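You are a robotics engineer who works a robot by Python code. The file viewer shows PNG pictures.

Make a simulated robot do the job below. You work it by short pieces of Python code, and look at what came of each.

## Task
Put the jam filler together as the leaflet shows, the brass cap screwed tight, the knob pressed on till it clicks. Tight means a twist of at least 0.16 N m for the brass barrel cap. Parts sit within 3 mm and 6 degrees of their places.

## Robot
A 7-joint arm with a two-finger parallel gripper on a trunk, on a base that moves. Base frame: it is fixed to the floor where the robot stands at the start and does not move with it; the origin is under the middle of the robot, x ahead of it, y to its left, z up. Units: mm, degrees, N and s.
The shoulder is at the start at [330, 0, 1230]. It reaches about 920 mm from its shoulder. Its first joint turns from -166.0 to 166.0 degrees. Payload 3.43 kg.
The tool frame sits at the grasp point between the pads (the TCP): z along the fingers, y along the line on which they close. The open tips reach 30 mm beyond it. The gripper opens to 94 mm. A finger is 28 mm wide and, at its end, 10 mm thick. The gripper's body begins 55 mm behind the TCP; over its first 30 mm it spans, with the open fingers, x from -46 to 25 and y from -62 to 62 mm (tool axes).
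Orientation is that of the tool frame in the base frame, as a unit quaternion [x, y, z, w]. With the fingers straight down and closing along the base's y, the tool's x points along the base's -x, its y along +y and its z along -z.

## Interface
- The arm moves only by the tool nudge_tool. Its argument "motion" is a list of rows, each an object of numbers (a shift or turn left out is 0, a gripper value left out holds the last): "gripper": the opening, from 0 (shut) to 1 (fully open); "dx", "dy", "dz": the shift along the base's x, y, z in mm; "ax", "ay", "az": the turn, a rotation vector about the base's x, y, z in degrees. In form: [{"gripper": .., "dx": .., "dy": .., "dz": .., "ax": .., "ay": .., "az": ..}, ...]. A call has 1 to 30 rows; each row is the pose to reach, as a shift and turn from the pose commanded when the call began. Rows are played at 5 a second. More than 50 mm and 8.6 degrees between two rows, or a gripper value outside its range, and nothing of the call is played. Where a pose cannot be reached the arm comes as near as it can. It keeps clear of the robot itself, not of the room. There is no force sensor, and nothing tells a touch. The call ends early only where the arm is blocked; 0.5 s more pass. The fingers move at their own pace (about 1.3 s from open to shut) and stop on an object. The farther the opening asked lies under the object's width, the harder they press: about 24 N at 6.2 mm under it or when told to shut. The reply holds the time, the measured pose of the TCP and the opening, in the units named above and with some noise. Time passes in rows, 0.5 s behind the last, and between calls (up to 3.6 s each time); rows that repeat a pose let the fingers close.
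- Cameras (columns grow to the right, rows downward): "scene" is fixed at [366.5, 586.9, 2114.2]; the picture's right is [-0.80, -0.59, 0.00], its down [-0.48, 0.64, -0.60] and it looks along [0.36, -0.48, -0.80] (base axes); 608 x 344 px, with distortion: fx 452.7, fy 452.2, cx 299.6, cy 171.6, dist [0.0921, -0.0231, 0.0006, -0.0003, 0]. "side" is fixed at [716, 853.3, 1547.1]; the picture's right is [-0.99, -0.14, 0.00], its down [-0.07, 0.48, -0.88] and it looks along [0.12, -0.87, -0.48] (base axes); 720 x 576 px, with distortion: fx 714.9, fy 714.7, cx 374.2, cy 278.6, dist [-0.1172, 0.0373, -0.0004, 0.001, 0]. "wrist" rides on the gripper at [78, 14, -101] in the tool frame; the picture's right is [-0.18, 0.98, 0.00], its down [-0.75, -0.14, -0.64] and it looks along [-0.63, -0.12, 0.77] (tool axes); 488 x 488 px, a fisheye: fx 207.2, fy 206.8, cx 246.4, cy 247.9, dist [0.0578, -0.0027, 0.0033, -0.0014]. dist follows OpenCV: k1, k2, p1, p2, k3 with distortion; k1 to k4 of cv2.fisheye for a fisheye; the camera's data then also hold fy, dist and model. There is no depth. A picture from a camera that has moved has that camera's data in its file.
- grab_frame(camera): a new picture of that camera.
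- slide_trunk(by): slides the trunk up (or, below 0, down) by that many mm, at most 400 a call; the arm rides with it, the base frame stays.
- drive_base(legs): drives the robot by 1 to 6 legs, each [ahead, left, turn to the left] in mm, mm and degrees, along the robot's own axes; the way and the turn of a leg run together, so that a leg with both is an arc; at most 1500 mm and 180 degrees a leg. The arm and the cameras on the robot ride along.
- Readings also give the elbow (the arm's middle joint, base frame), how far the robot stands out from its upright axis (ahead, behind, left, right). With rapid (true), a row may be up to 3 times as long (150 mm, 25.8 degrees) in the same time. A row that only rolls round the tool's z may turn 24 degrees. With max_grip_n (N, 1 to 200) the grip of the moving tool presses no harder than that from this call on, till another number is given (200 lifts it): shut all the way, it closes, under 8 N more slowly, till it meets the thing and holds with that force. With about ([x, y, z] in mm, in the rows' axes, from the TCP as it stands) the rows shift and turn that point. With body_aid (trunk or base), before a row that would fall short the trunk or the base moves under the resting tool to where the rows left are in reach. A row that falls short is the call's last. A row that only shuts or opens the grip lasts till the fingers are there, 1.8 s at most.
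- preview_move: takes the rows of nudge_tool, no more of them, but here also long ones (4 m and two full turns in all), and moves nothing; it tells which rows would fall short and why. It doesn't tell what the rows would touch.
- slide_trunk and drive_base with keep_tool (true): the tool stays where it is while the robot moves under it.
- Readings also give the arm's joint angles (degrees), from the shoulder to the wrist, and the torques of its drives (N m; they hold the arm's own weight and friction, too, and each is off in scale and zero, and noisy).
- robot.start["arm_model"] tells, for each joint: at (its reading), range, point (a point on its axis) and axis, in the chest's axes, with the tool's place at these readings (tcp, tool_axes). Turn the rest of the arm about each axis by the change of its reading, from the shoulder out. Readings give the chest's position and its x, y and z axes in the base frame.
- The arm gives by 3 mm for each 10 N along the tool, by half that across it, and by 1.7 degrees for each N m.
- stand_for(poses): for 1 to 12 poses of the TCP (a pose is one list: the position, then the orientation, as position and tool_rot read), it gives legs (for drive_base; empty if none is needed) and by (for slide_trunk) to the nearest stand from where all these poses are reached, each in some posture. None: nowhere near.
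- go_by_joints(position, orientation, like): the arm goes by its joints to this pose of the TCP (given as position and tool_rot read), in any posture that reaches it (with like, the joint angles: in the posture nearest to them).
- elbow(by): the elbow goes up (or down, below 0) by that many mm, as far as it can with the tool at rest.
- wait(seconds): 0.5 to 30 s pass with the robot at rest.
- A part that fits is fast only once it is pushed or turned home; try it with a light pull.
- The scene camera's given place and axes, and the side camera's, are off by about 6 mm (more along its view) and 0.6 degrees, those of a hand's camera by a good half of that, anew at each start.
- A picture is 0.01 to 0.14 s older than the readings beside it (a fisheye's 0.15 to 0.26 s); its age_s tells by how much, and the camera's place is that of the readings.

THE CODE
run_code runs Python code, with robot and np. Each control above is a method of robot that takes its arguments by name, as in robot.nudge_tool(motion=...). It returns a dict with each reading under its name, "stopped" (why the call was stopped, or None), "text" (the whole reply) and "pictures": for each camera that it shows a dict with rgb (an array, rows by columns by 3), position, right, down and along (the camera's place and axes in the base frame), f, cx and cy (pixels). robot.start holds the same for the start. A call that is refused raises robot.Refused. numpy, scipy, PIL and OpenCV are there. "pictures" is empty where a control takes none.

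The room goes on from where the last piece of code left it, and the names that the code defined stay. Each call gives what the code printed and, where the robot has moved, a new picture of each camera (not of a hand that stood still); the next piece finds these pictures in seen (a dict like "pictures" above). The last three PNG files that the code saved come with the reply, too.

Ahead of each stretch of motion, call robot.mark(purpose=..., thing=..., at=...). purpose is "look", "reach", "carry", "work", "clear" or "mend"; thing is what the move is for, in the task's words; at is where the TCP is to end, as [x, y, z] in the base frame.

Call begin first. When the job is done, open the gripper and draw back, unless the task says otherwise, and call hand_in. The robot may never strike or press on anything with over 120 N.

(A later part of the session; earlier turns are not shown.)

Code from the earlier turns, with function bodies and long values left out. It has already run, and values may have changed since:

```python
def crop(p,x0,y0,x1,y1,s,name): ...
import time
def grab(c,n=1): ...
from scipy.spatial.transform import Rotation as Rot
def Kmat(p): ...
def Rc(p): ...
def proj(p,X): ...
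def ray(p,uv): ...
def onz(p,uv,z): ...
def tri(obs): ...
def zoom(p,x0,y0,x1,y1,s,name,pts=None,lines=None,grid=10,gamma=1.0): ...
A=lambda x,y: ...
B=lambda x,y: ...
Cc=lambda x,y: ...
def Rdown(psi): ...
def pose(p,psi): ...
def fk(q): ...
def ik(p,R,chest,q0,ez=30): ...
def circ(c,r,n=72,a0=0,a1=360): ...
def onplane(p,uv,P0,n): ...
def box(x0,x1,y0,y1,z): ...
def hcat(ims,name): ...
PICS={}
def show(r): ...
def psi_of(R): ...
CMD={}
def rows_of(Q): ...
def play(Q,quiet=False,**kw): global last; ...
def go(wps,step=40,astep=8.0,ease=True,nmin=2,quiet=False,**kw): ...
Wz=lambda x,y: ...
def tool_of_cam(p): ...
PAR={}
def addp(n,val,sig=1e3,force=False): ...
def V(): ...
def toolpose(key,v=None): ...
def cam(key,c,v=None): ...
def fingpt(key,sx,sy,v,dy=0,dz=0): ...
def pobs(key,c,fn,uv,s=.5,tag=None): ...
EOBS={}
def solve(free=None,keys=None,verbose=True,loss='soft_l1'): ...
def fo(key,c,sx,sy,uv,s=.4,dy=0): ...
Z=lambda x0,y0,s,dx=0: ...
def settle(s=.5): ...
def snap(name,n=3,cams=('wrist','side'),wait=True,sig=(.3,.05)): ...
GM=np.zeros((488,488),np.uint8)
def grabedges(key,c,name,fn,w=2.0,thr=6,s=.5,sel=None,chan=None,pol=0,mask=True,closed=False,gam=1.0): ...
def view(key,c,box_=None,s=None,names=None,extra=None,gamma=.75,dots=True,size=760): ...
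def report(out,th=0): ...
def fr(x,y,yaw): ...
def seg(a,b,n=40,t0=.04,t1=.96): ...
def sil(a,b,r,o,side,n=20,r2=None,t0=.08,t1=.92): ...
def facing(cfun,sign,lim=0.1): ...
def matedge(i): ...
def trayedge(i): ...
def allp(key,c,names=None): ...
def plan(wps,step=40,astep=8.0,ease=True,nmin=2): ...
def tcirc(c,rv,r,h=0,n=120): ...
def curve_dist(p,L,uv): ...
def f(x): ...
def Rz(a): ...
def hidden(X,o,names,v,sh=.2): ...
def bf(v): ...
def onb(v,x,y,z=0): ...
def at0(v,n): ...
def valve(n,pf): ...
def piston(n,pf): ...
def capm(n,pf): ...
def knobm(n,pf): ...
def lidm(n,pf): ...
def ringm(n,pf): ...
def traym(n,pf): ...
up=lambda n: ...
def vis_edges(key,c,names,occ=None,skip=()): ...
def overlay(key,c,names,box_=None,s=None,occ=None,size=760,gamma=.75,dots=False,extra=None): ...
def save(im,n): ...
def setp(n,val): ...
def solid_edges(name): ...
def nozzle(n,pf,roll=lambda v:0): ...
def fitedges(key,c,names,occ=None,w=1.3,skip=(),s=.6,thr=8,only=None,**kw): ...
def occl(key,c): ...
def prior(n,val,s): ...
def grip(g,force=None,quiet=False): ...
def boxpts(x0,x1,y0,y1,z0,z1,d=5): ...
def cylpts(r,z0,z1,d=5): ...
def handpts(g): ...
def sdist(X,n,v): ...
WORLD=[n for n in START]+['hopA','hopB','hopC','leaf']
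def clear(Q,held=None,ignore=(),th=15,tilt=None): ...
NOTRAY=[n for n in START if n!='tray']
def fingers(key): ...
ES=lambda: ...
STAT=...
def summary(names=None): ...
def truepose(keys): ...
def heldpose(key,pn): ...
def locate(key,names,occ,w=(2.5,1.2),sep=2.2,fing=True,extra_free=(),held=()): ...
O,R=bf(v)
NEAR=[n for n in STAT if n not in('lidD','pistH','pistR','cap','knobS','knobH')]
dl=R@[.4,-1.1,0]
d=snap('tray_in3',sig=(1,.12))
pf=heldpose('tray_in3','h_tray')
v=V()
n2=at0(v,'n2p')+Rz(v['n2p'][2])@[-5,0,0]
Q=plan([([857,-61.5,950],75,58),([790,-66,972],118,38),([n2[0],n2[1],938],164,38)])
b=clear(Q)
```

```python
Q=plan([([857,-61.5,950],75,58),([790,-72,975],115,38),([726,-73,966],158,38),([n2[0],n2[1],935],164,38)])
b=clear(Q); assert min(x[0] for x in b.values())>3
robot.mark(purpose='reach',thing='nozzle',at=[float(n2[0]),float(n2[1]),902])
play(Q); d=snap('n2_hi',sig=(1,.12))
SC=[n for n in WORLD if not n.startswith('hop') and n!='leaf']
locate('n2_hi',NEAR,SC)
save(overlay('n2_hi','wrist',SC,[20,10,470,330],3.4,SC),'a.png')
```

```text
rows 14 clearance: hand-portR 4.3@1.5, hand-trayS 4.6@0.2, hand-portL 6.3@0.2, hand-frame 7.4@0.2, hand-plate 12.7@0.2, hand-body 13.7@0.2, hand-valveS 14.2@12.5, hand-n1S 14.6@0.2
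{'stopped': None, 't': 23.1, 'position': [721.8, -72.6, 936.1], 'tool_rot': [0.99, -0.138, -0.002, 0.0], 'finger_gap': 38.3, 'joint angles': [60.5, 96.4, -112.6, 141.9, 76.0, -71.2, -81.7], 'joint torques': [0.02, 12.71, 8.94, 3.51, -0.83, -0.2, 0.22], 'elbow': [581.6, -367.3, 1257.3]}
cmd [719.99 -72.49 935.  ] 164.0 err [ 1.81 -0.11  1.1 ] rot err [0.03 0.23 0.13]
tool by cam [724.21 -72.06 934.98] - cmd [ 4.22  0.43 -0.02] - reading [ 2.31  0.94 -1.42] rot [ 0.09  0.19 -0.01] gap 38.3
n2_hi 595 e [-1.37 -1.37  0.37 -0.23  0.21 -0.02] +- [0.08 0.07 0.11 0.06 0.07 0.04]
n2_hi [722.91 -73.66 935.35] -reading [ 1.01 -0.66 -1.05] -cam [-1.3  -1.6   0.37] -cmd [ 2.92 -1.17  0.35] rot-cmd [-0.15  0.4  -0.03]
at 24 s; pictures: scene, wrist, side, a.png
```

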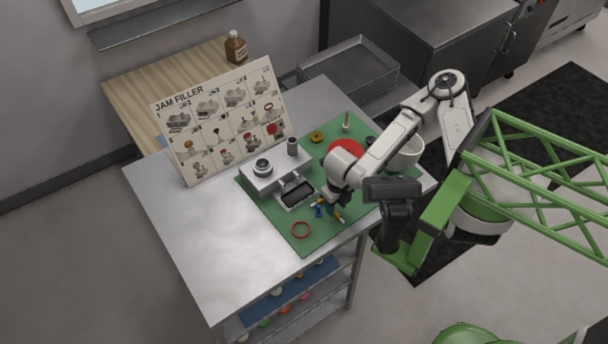

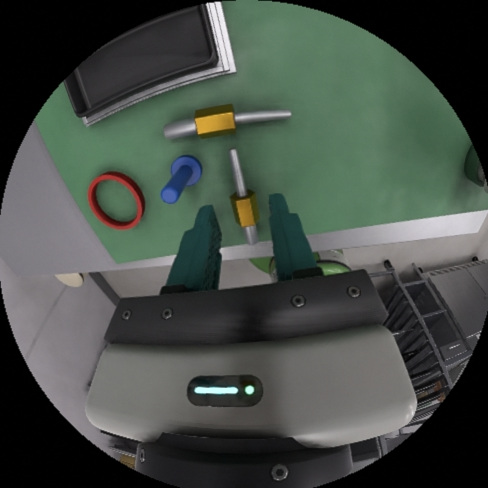

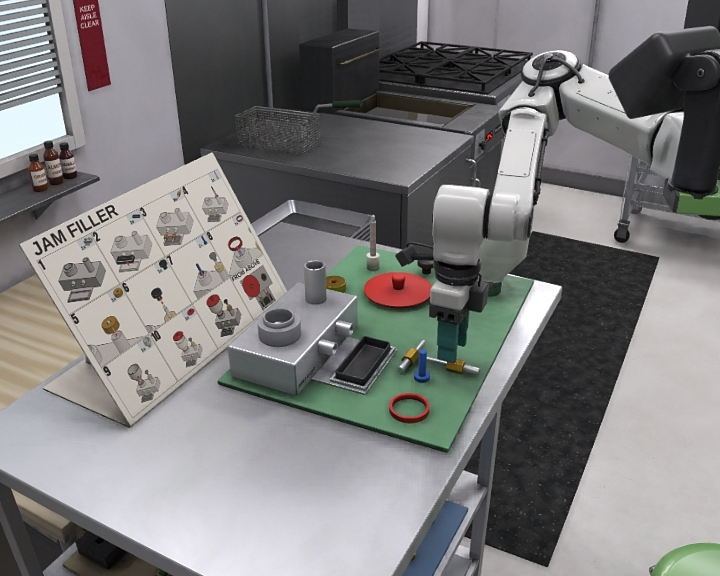

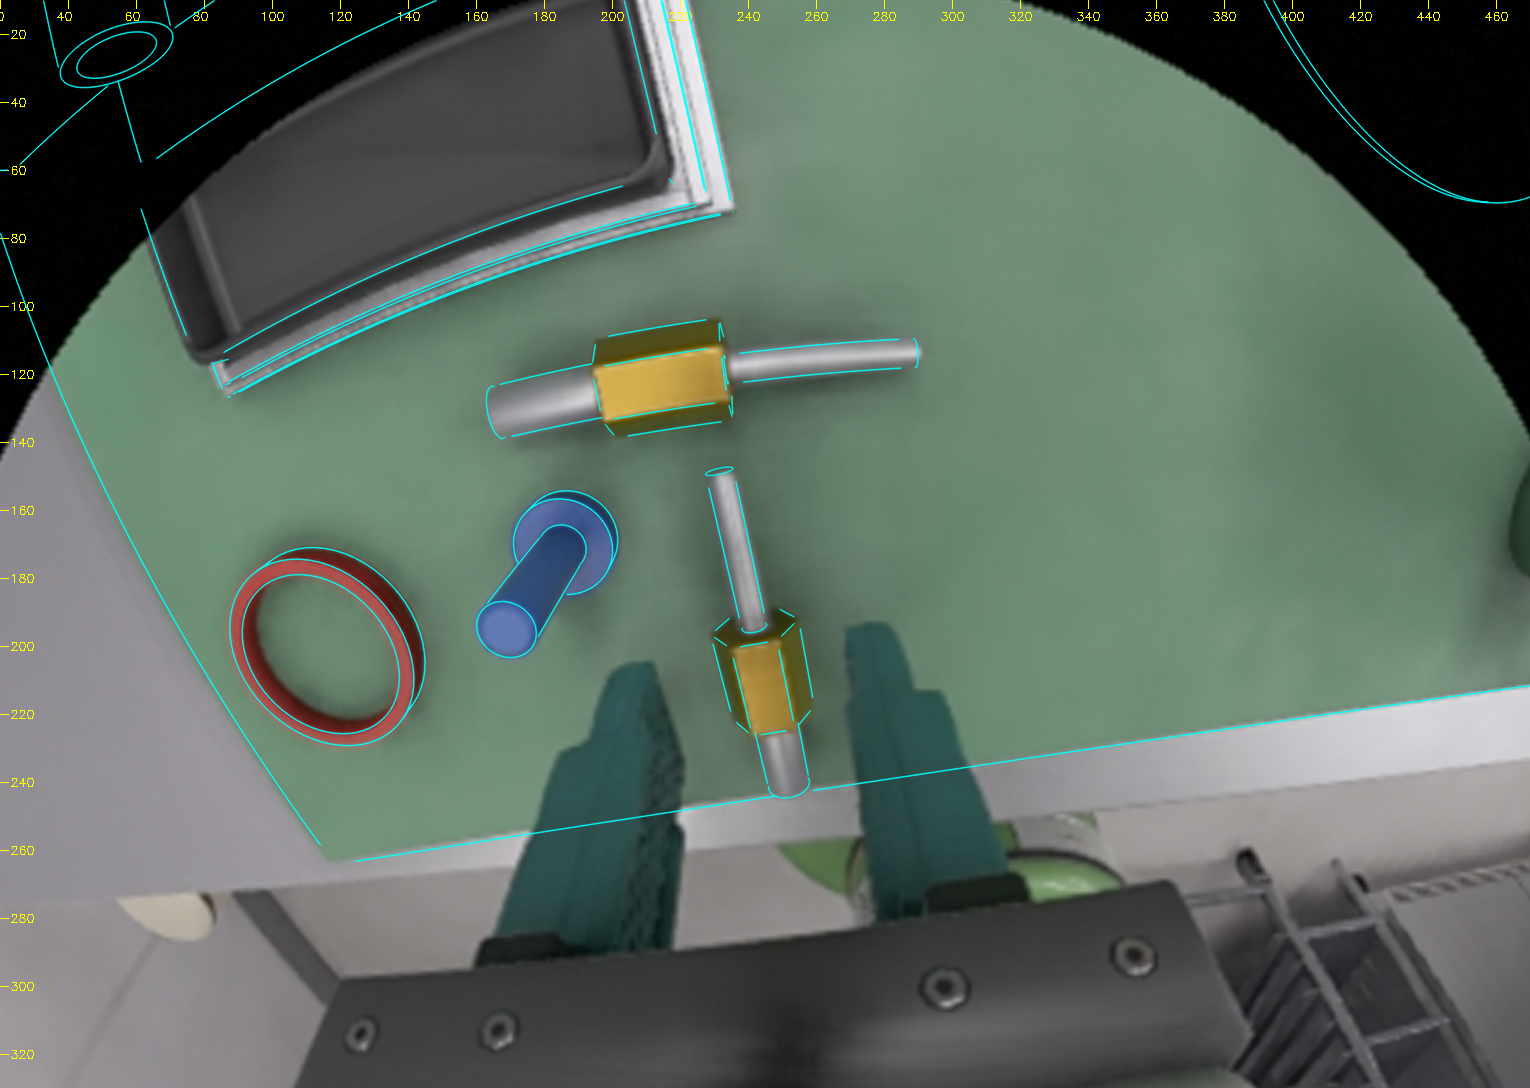

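```python
def eprior(k,s=.7,sr=.12):
    t,Rr=tool_of_cam(PICS[k]['wrist']); r=PICS[k]['r']
    PAR['e_'+k]['p']=np.r_[(np.array(r['position'])-t)/2,np.degrees(Rot.from_matrix(Rot.from_quat(r['tool_rot']).as_matrix()@Rr.T).as_rotvec())/2]; PAR['e_'+k]['s']=np.array([s]*3+[sr]*3)
def sidefing(k,occ=()):
    fn=fingers(k); return fitedges(k,'side',[fn[0],fn[2]],fn+list(occ),w=1.2,mask=False,skip=('024-124','024-034','034-134','124-134'),sep=1.3)
for k in('p0','p1','tray_hi2','tray_lo','tray_at','tray_over','tray_in2','tray_in3','n2_hi'): eprior(k)
for k in [k for k in EOBS if k[0]=='tray_in' or k[2].startswith('trayH') or k[2].startswith('lidK')]: del EOBS[k]
sidefing('n2_hi')
z=Z(20,10,3.4)
print(fitedges('n2_hi','wrist',fingers('n2_hi')[::2],fingers('n2_hi'),w=1.5,mask=False,only=['f%s00.035-135'%'n2_hi','f%s20.025-125'%'n2_hi','f%s00.125-135'%'n2_hi','f%s20.125-135'%'n2_hi'],sep=1.3) if False else '')
t0=time.time(); out=solve(verbose=False); print(time.time()-t0)
summary(['side','wrist','fing','fd','z0','body','ports','nd','n1p','n2p','sockp','barp']); truepose(['p0','p1','tray_hi2','tray_lo','tray_at','tray_over','tray_in2','tray_in3','n2_hi'])
hcat([overlay('n2_hi','wrist',fingers('n2_hi'),[170,180,320,290],6),overlay('n2_hi','side',fingers('n2_hi'),size=600,dots=True)],'a.png')
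```

```text
71.40459203720093
side [-0.25  1.23  2.37 -0.15  0.16  0.  ] +- [1.68 1.21 2.16 0.05 0.09 0.06]
wrist [ 1.26 -0.85  1.32 -0.33  0.4   0.21] +- [0.35 0.48 0.55 0.05 0.07 0.07]
fing [13.44  0.8  29.93  0.09  0.46] +- [0.15 0.16 0.59 0.32 0.34]
z0 [870.47] +- [0.69]
body [917.24 -76.77 -15.95] +- [0.48 0.44 0.11]
ports [29.95 43.47 24.89 10.5   7.66] +- [0.11 0.16 0.09 0.04 0.09]
sockp [60.08 50.03 32.96 26.98 24.11 34.9  21.17] +- [0.23 0.2  0.12 0.13 0.19 0.26 0.21]
barp [ 60.05 -69.73  17.84 127.66  12.5 ] +- [   0.23    0.21    0.07   18.92 1000.  ]
n1p [787.38 -84.76  70.33] +- [0.32 0.32 0.12]
n2p [714.66 -70.93 164.05] +- [0.31 0.3  0.13]
nd [12.84  9.39  5.82 36.82  2.56 51.5 ] +- [0.07 0.03 0.04 0.11 0.05 0.13]
fd [13.74  0.79  9.74  2.   14.  ] +- [0.13 0.22 0.25 2.   1.5 ]
p0 [ 460.41 -465.72  999.95] -reading [0.11 0.18 0.85] -cam [ 0.01 -0.02  0.65] -cmd None rot-cmd None
p1 [ 500.21 -526.27 1000.2 ] -reading [0.11 0.83 0.3 ] -cam [ 0.07 -0.01 -0.2 ] -cmd None rot-cmd None
tray_hi2 [ 703.82 -234.93 1034.15] -reading [ 0.72  1.97 -0.85] -cam [ 0.19  1.02 -0.28] -cmd [-1.18  1.07 -0.85] rot-cmd [-0.25  0.06 -0.09]
tray_lo [ 702.9  -216.13  958.12] -reading [ 0.4   0.37 -0.78] -cam [-0.63 -0.54  0.11] -cmd [1.9  4.87 0.12] rot-cmd [-0.06  0.05 -0.18]
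tray_at [ 699.   -219.68  907.54] -reading [-0.1   0.62 -0.56] -cam [-0.08  1.18 -0.39] -cmd [-0.4   1.82  0.04] rot-cmd [ 0.05 -0.08  0.01]
tray_over [859.56 -63.62 930.3 ] -reading [ 0.56  1.18 -0.4 ] -cam [-0.91 -0.19  0.5 ] -cmd [ 2.12 -1.22  0.3 ] rot-cmd [ 0.33 -0.05 -0.18]
tray_in2 [859.53 -61.47 916.86] -reading [ 0.83 -0.77  0.26] -cam [-1.57 -0.05  0.32] -cmd [ 0.58 -1.27  0.06] rot-cmd [-0.14  0.5   0.13]
tray_in3 [859.   -62.09 910.87] -reading [ 0.4   0.11 -0.13] -cam [-1.68 -0.59  0.51] -cmd [-0.02 -0.73  0.87] rot-cmd [0.13 0.12 0.17]
n2_hi [722.62 -73.29 935.76] -reading [ 0.72 -0.29 -0.64] -cam [-1.6  -1.23  0.77] -cmd [ 2.63 -0.8   0.76] rot-cmd [-0.1   0.33  0.02]
at 24 s; pictures: a.png
```

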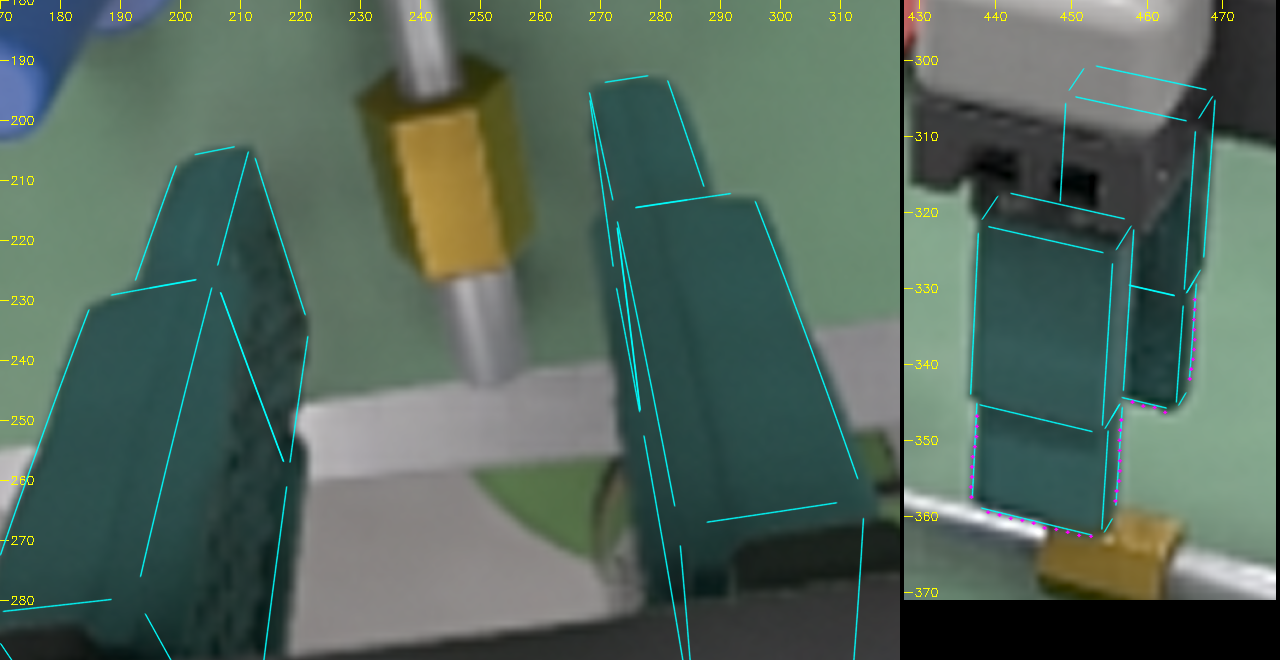

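```python
v=V(); n2=at0(v,'n2p')+Rz(v['n2p'][2])@[-5,0,0]; print(n2)
r=go([([n2[0]-1.3,n2[1]+.3,902.6],164)],step=20)
assert abs(r['position'][2]-902.6)<2
grip(0,24); d=snap('n2_grip',sig=(1,.12),wait=False)
hcat([zoom(d['wrist'],180,130,310,290,6,None,gamma=.7),zoom(d['side'],410,330,490,395,9,None,gamma=.7)],'a.png')
```

```text
[719.47 -72.3  870.47]
{'stopped': None, 't': 24.4, 'position': [718.1, -71.8, 903.9], 'tool_rot': [0.99, -0.139, -0.002, 0.0], 'finger_gap': 38.3, 'joint angles': [60.0, 92.8, -117.3, 140.7, 70.1, -70.8, -80.6], 'joint torques': [-0.07, 12.92, 7.77, 3.63, -1.02, -0.01, 0.15], 'elbow': [584.5, -367.1, 1232.1]}
cmd [718.17 -72.   902.6 ] 164.0 err [-0.07  0.2   1.3 ] rot err [0.03 0.23 0.02]
{'stopped': None, 't': 25.3, 'position': [716.6, -72.6, 903.1], 'tool_rot': [0.99, -0.139, -0.002, 0.0], 'finger_gap': 20.9, 'joint angles': [60.1, 92.8, -117.4, 140.7, 70.0, -70.8, -80.7], 'joint torques': [-0.66, 12.88, 8.07, 4.27, -0.9, -0.08, 0.19], 'elbow': [581.8, -368.7, 1228.5]}
cmd [718.17 -72.   902.6 ] 164.0 err [-1.57 -0.6   0.5 ] rot err [0.03 0.23 0.02]
tool by cam [718.43 -72.3  903.36] - cmd [ 0.27 -0.29  0.76] - reading [1.83 0.3  0.26] rot [0.06 0.26 0.07] gap 20.9
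at 25 s; pictures: scene, wrist, side, a.png
```

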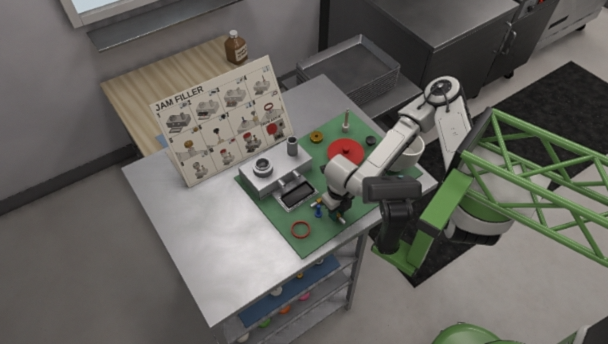

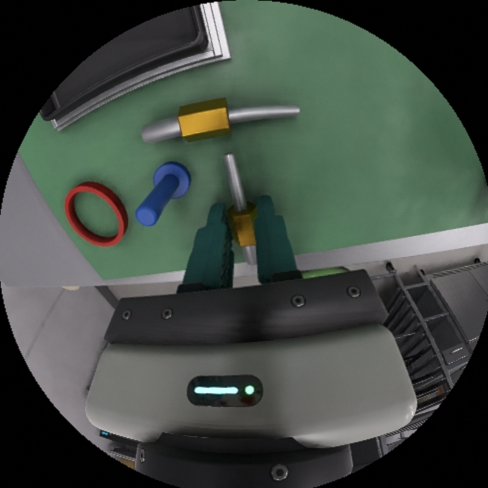

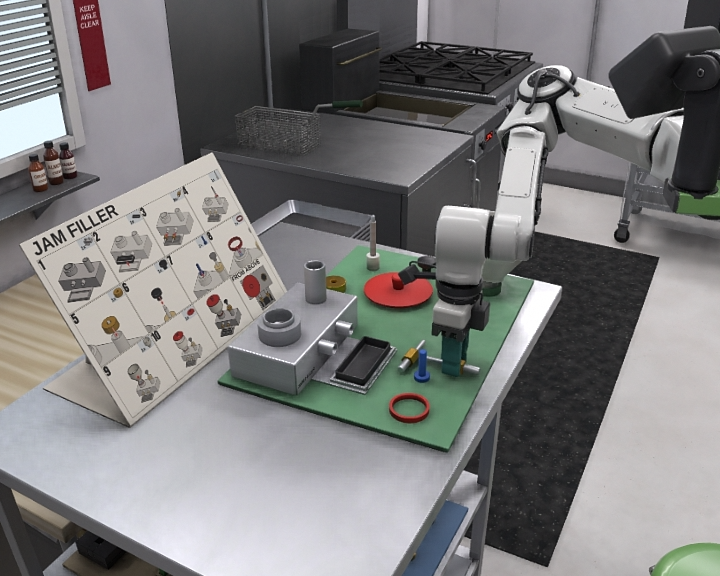

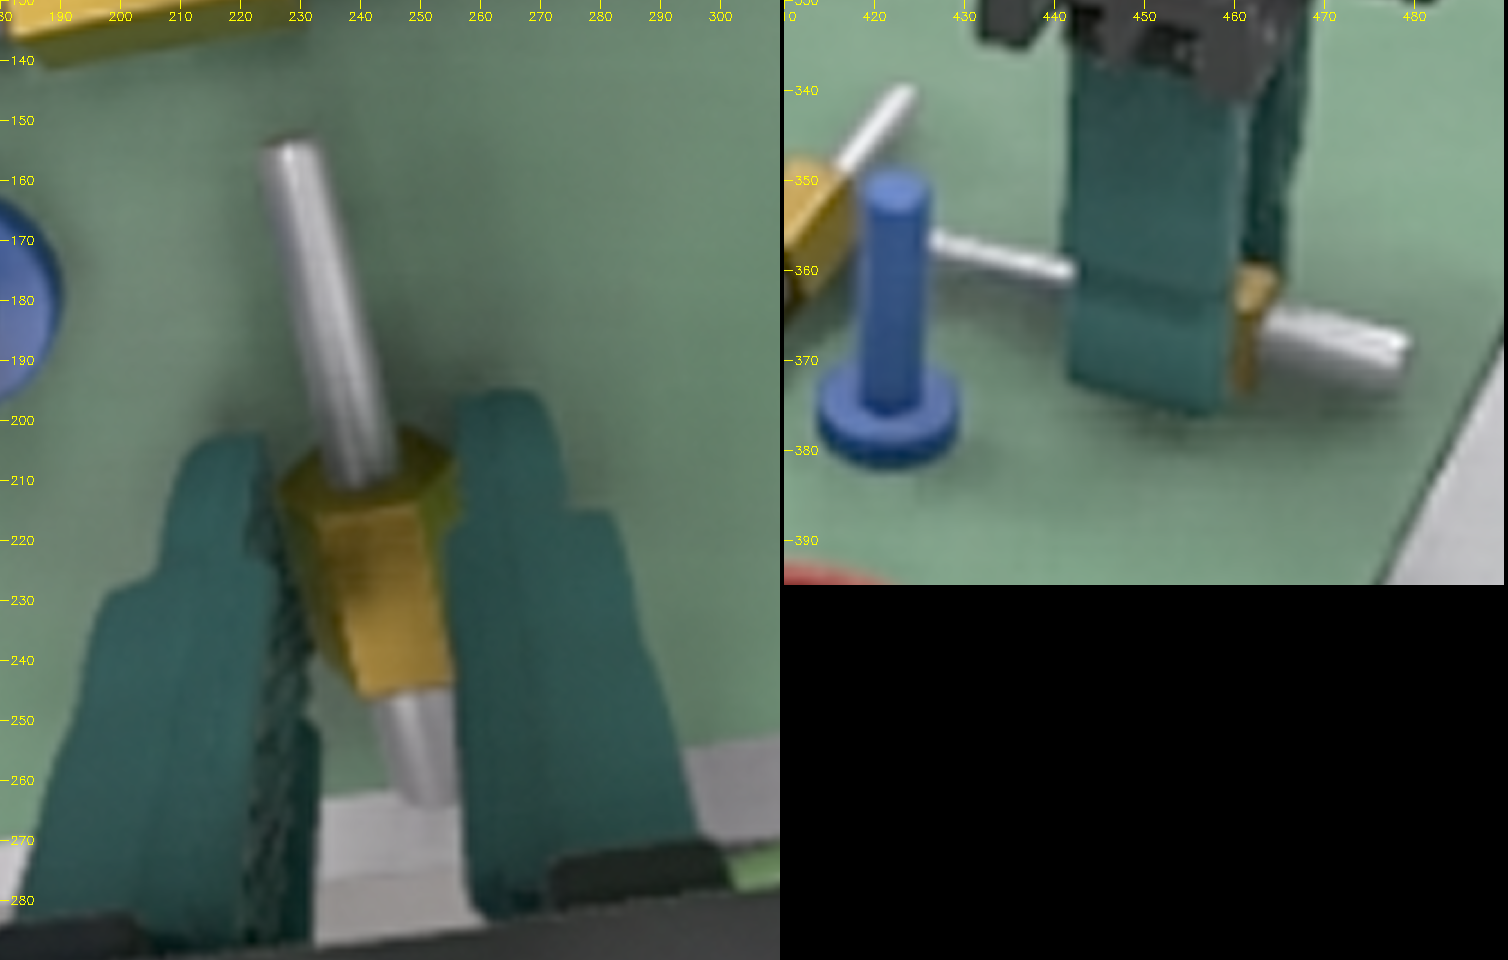

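```python
for n in('n2B','n2S','n2T'): WORLD.remove(n)
NOZ=np.vstack([cylpts(11,-9,17,4),cylpts(6,17,41,4),cylpts(4,-48,-9,4)])[:,[2,0,1]]*[-1,1,1]+[0,0,23.4]
yaw=v['body'][2]; pv=-v['ports'][0]; zt=v['z0'][0]+v['ports'][1]+23.4
P1=onb(v,-96,pv,0); P2=onb(v,-73,pv,0); print(P1,P2,zt)
robot.mark(purpose='carry',thing='nozzle',at=[float(P2[0]),float(P2[1]),float(zt)])
Q=plan([([719,-73,945],162),([745,-78,968],110),([800,-78,966],20),([P1[0],P1[1],zt+3],yaw)],astep=8.4)
Q=np.vstack([Q,[np.r_[(P1+P2)[:2]/2,zt,yaw,0],np.r_[P2[:2],zt,yaw,0]]])
b=clear(Q,NOZ); assert min(x[0] for k,x in b.items() if k[1]!='mat')>4
play(Q); d=snap('n2_pre',sig=(1,.12)); eprior('n2_pre')
addp('h_n2',[4,0,-23.4,0,0,0],[2,.7,1.5,15,3,1.5])
pf=heldpose('n2_pre','h_n2'); HN=nozzle('n2h',pf)
SC=[n for n in WORLD if not n.startswith('hop') and n!='leaf']
NEAR=[n for n in NEAR if not n.startswith('n2')]
locate('n2_pre',NEAR,SC+HN)
save(overlay('n2_pre','wrist',SC+HN,[120,90,400,310],5.4,SC+HN),'a.png')
save(overlay('n2_pre','side',['portR','portL']+HN,[310,300,420,370],12,SC+HN),'b.png')
```

```text
[816.71 -79.18 870.47] [838.83 -85.5  870.47] 937.3363283629001
rows 26 clearance: held-mat 3.2@0.2, held-portR 7.3@26.0, hand-mat 7.5@0.2, held-n1B 10.6@0.2, held-valveS 13.5@24.0, held-trayS 13.8@25.0
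{'stopped': None, 't': 30.9, 'position': [839.2, -85.0, 937.4], 'tool_rot': [0.136, 0.991, -0.001, -0.002], 'finger_gap': 20.9, 'joint angles': [54.1, 88.5, -103.1, 119.5, 82.3, -79.5, 82.0], 'joint torques': [0.43, 15.48, 10.81, 2.91, -1.05, -0.16, 0.15], 'elbow': [613.6, -338.1, 1209.7]}
cmd [838.83 -85.5  937.34] -15.949888295650995 err [0.37 0.5  0.06] rot err [-0.08  0.24  0.32]
tool by cam [839.73 -84.36 938.46] - cmd [0.9  1.15 1.13] - reading [0.73 0.74 0.86] rot [-0.05  0.14  0.28] gap 20.9
code16:72: RuntimeWarning: invalid value encountered in sqrt
  k=r/D; u=k*d+side*np.sqrt(1-k*k)*e; return seg(a+r*u,b+(r2 or r)*u,n,t0,t1)
Traceback (most recent call last):
  File "code43", line 15, in <module>
    locate('n2_pre',NEAR,SC+HN)
    ~~~~~~^^^^^^^^^^^^^^^^^^^^^
  File "code35", line 5, in locate
    solve(free=['e_'+key]+list(extra_free),keys=[key],verbose=False)
    ~~~~~^^^^^^^^^^^^^^^^^^^^^^^^^^^^^^^^^^^^^^^^^^^^^^^^^^^^^^^^^^^
  File "code13", line 51, in solve
    v=unpack(x); cc={}; rs=[res1(it,v,cc) for it in items]; ro=np.r_[0,np.cumsum([len(r) for r in rs])]; r=np.concatenate(rs); J=np.zeros((len(r),len(x)))
                                                                                                           ~~~~~~~~~~~~~~^^^^
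ValueError: need at least one array to concatenate
at 31 s; pictures: scene, wrist, side
```

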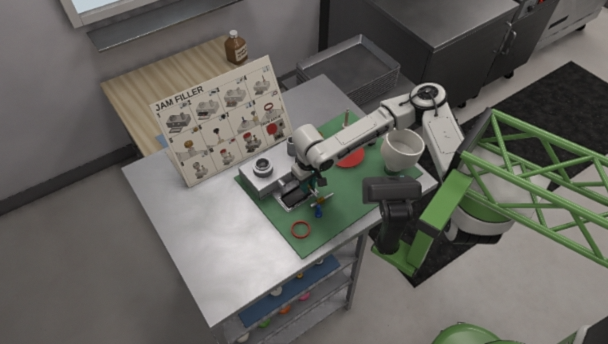

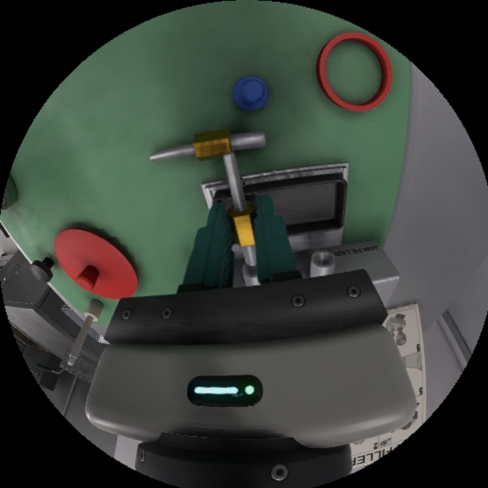

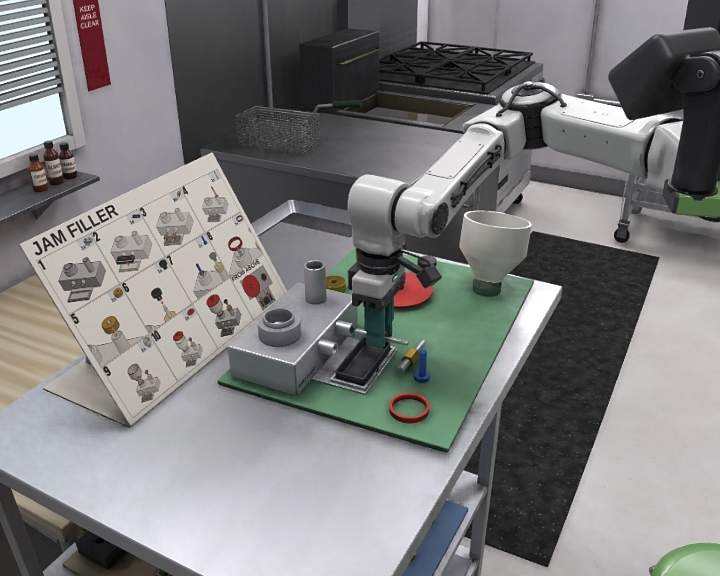

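```python
def sil(a,b,r,o,side,n=20,r2=None,t0=.08,t1=.92):
    a=np.array(a,float); b=np.array(b,float); ax=(b-a)/np.linalg.norm(b-a); d=o-a; d=d-ax*(d@ax); D=np.linalg.norm(d); d/=D; e=np.cross(ax,d)
    k=min(r/D,1.); u=k*d+side*np.sqrt(1-k*k)*e; return seg(a+r*u,b+(r2 or r)*u,n,t0,t1)
prior('barp',[60.05,-69.8,17.85,123.5,13],[1,1,.5,1.5,1])
locate('n2_pre',[n for n in NEAR if n!='valveS']+['lidD'],SC+HN)
save(overlay('n2_pre','wrist',SC+HN,[120,90,400,310],5.4,SC+HN),'a.png')
hcat([overlay('n2_pre','side',['portR','portL']+HN,[325,310,415,355],16,SC+HN)],'b.png')
zoom(PICS['n2_pre']['wrist'],205,135,345,295,8,'c.png',gamma=.8)
```

```text
n2_pre 558 e [-1.82 -1.15 -0.57 -0.07  0.01  0.04] +- [0.08 0.06 0.08 0.02 0.06 0.03]
n2_pre [837.95 -85.04 937.89] -reading [-1.05  0.06  0.29] -cam [-1.78 -0.68 -0.57] -cmd [-0.88  0.47  0.55] rot-cmd [-0.11  0.14  0.32]
at 31 s; pictures: a.png, b.png, c.png
```

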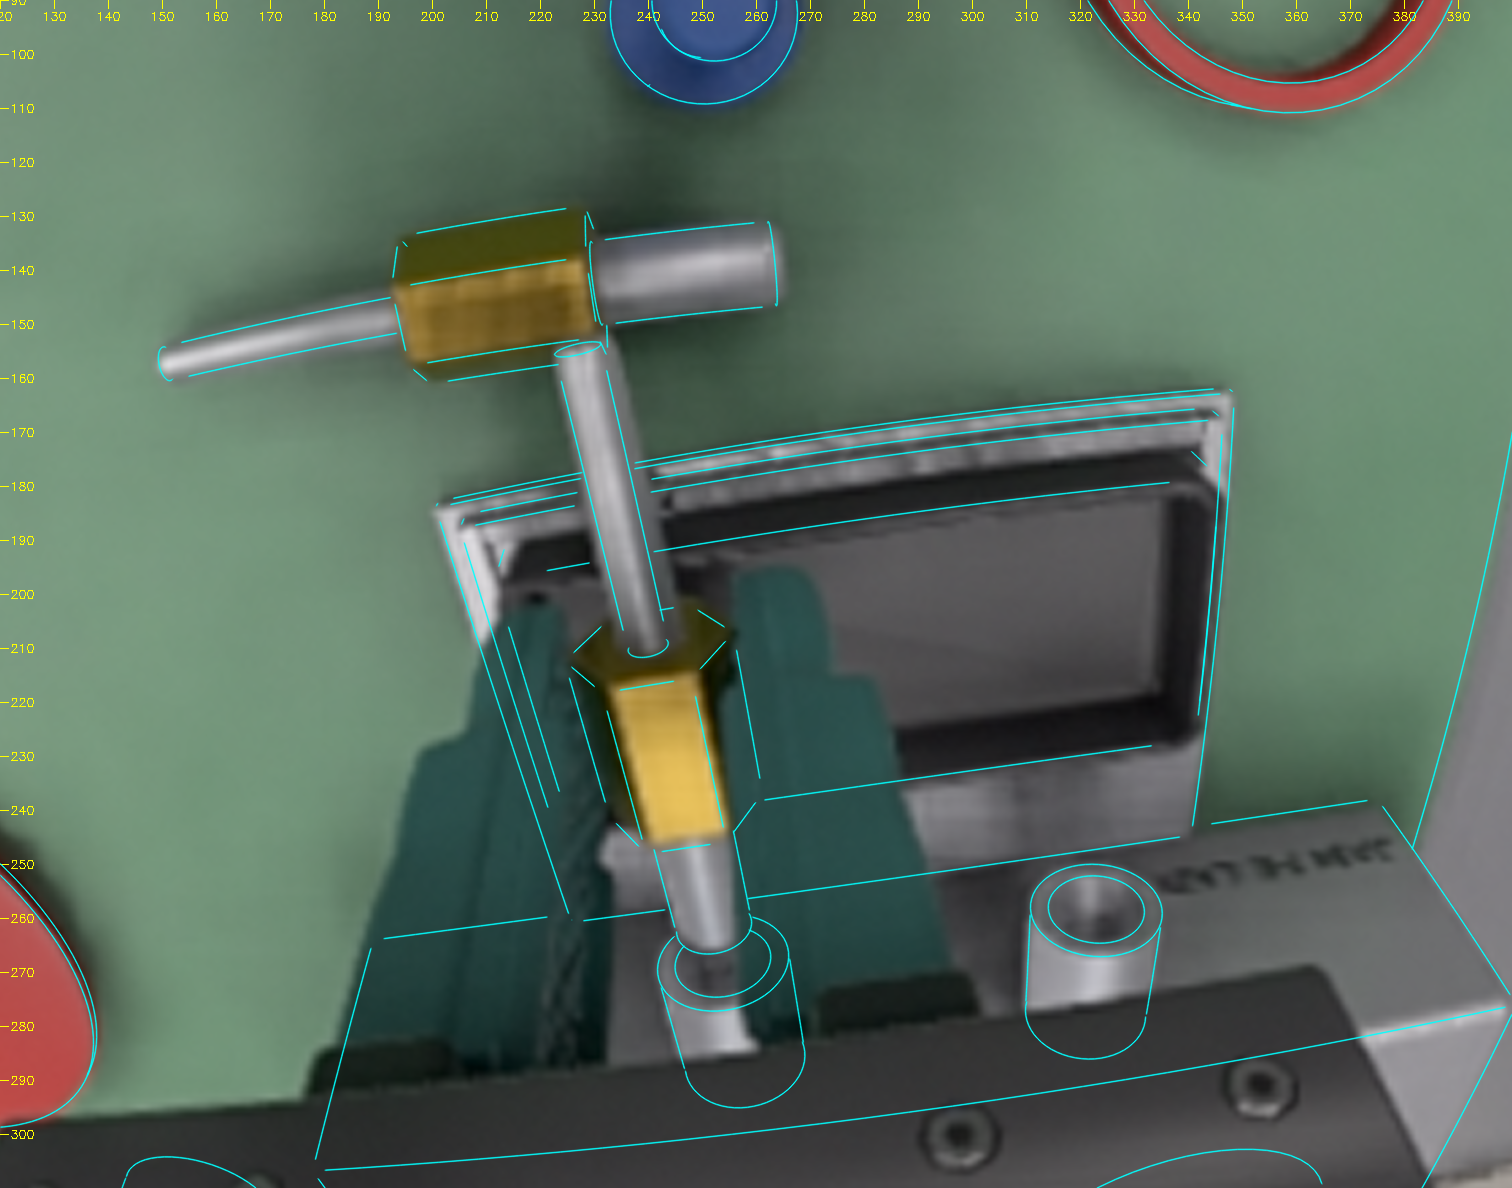

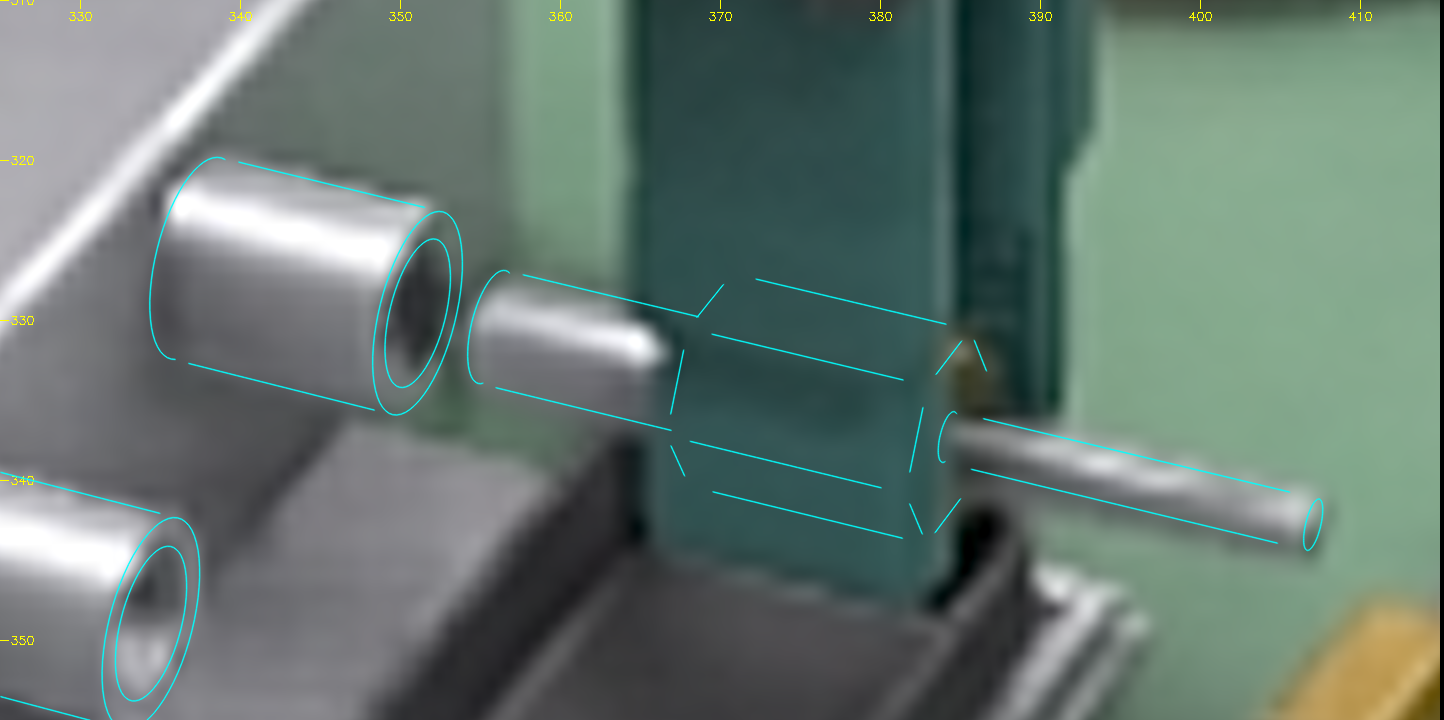

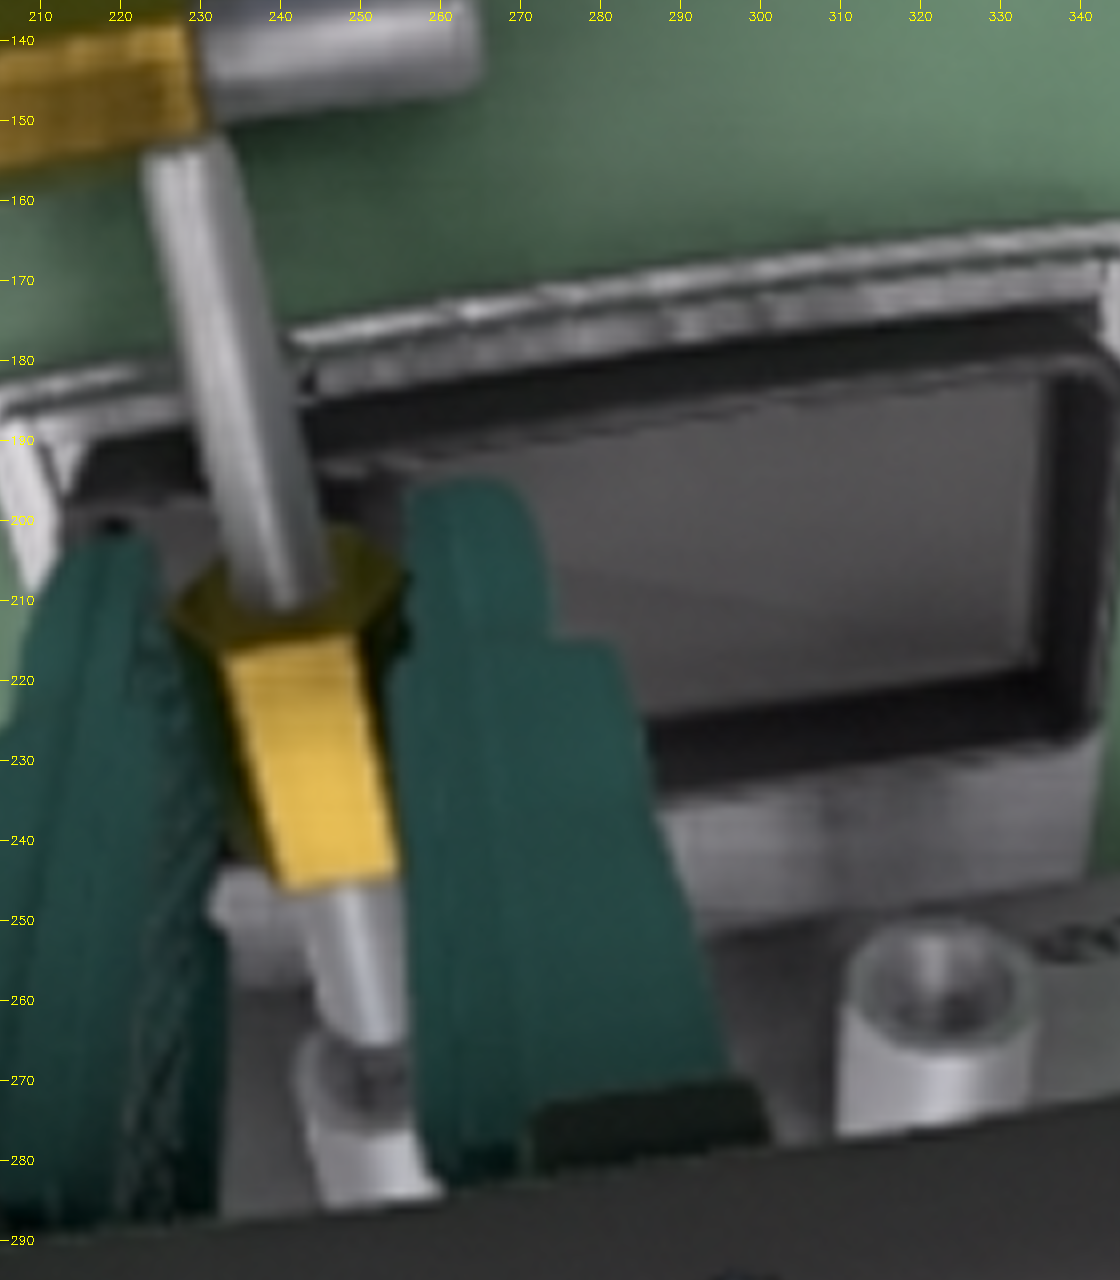

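```python
for k in [k for k in EOBS if k[2].split('.')[0] in('n1T','n2T') and '.s' in k[2]]: del EOBS[k]
nd=PAR['nd']['v'].copy(); nd[4]=3.55; prior('nd',nd,[.1,.1,.1,.2,.05,.2])
def fitheld(key,pn,names,occ,w=(1.6,1.0),cams=('wrist','side'),skip=(),thr=6,free=(),sep=1.6,sside=.5):
    fn=fingers(key)
    for ww in w:
        for c in cams: fitedges(key,c,names,occ+fn,w=ww,thr=thr,mask=False,skip=skip,sep=sep,s=.6 if c=='wrist' else sside)
        if 'wrist' in cams:
            for k in [k for k in EOBS if k[:2]==(key,'wrist') and k[2].split('.')[0] in names]:
                o=EOBS[k]; ok=GM[np.round(o['uv'][:,1]).astype(int),np.round(o['uv'][:,0]).astype(int)]==0
                if ok.sum()<3: del EOBS[k]
                else: o['idx']=o['idx'][ok]; o['uv']=o['uv'][ok]; o['n']=o['n'][ok]
        out=solve(free=[pn]+list(free),keys=[key],verbose=False)
    print(pn,PAR[pn]['v'],'+-',PAR[pn]['sd']); return out
PAR['h_n2']['v'][:2]=[2.8,.4]; PAR['h_n2']['p'][1]=.4
out=fitheld('n2_pre','h_n2',HN,SC+HN); report(out,.35)
def nozrel(key,pn):
    v=V(); O,R=bf(v); c,Rh=heldpose(key,pn)(v); end=(c+Rh[:,0]*v['nd'][3]-O)@R; ax=Rh[:,0]@R
    print('stem end (u,v,z)',end,'axis deg (yaw,pitch)',np.degrees(ax[1:]),'ports',v['ports'][:3]); return end,ax
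nozrel('n2_pre','h_n2')
hcat([overlay('n2_pre','wrist',['portR']+HN,[210,140,280,290],8,SC+HN+fingers('n2_pre'),dots=True),overlay('n2_pre','side',['portR']+HN,[330,310,412,355],12,SC+HN+fingers('n2_pre'),dots=True)],'a.png')
```

```text
h_n2 [  3.53   0.48 -24.16  -0.83   0.06  -0.39] +- [0.15 0.11 0.23 0.91 0.29 0.16]
('n2_pre', 'wrist', 'n2hB.l1') 12 med 0.35 mad 0.35
('n2_pre', 'wrist', 'n2hB.e12') 5 med 0.89 mad 0.89
('n2_pre', 'wrist', 'n2hB.l2') 12 med -0.58 mad 0.58
('n2_pre', 'wrist', 'n2hT.c1') 8 med 0.54 mad 0.54
('n2_pre', 'wrist', 'n2hT.s1') 22 med 0.23 mad 0.66
stem end (u,v,z) [-33.57 -29.82  43.16] axis deg (yaw,pitch) [-0.07 -0.16] ports [29.95 43.47 24.89]
at 31 s; pictures: a.png
```

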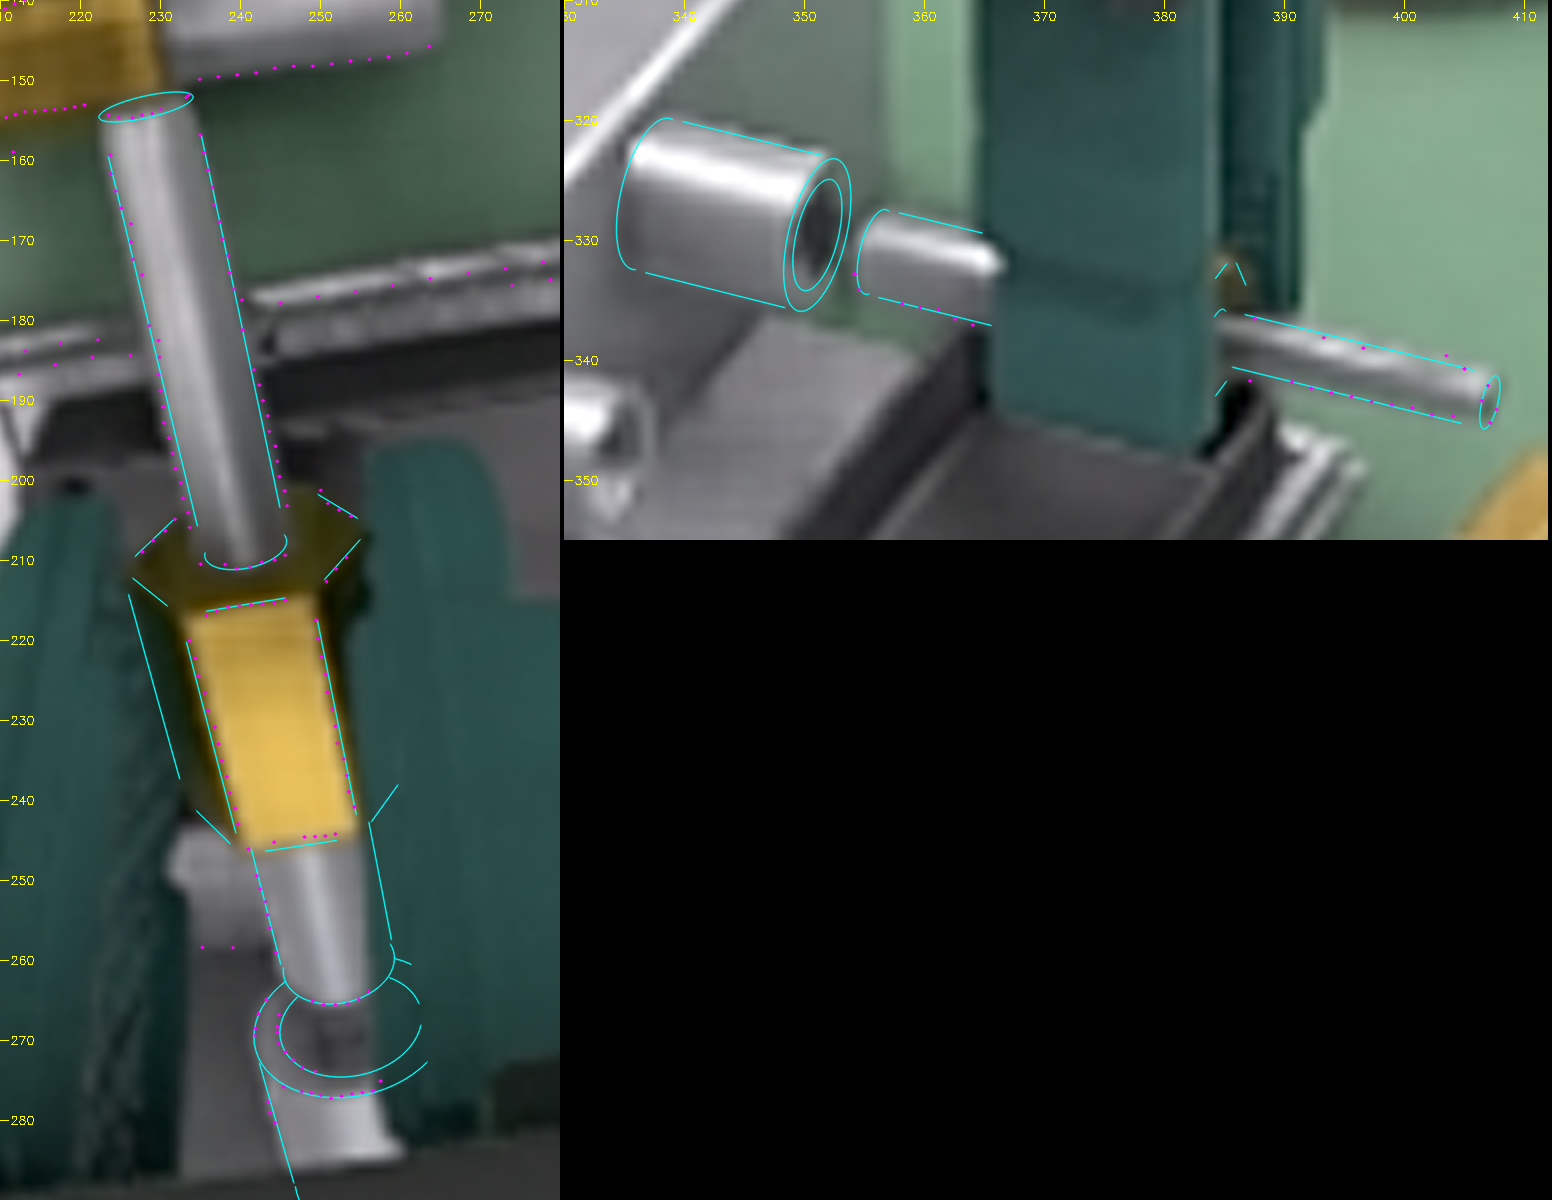

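```python
v=V(); O,R=bf(v); U=R[:,0]
robot.mark(purpose='work',thing='nozzle',at=[float(a) for a in CMD['p']+U*33])
ref=np.array(PICS['n2_pre']['r']['position']); c0=CMD['p'].copy()
r=go([(c0+U*13+[0,0,.2],None)],step=4); print('moved',(np.array(r['position'])-ref)@R)
d=snap('n2_a',wait=False,sig=(1,.12))
hcat([zoom(d['wrist'],205,175,345,295,6,None,gamma=.8),zoom(d['side'],325,310,405,355,10,None,gamma=.7)],'a.png')
```

```text
{'stopped': None, 't': 32.9, 'position': [852.8, -89.0, 937.5], 'tool_rot': [0.136, 0.991, -0.002, -0.001], 'finger_gap': 20.9, 'joint angles': [53.3, 88.3, -102.7, 116.8, 82.7, -79.5, 80.0], 'joint torques': [-0.89, 14.91, 10.02, 2.58, -0.87, 0.02, 0.17], 'elbow': [617.6, -337.0, 1207.3]}
cmd [851.32 -89.08 937.54] -15.949888295650995 err [ 1.48  0.08 -0.04] rot err [-0.21  0.15  0.32]
moved [14.34  0.04 -0.1 ]
tool by cam [852.7  -88.37 938.08] - cmd [1.37 0.7  0.55] - reading [-0.1   0.63  0.58] rot [-0.09  0.06  0.33] gap 20.9
at 33 s; pictures: scene, wrist, side, a.png
```

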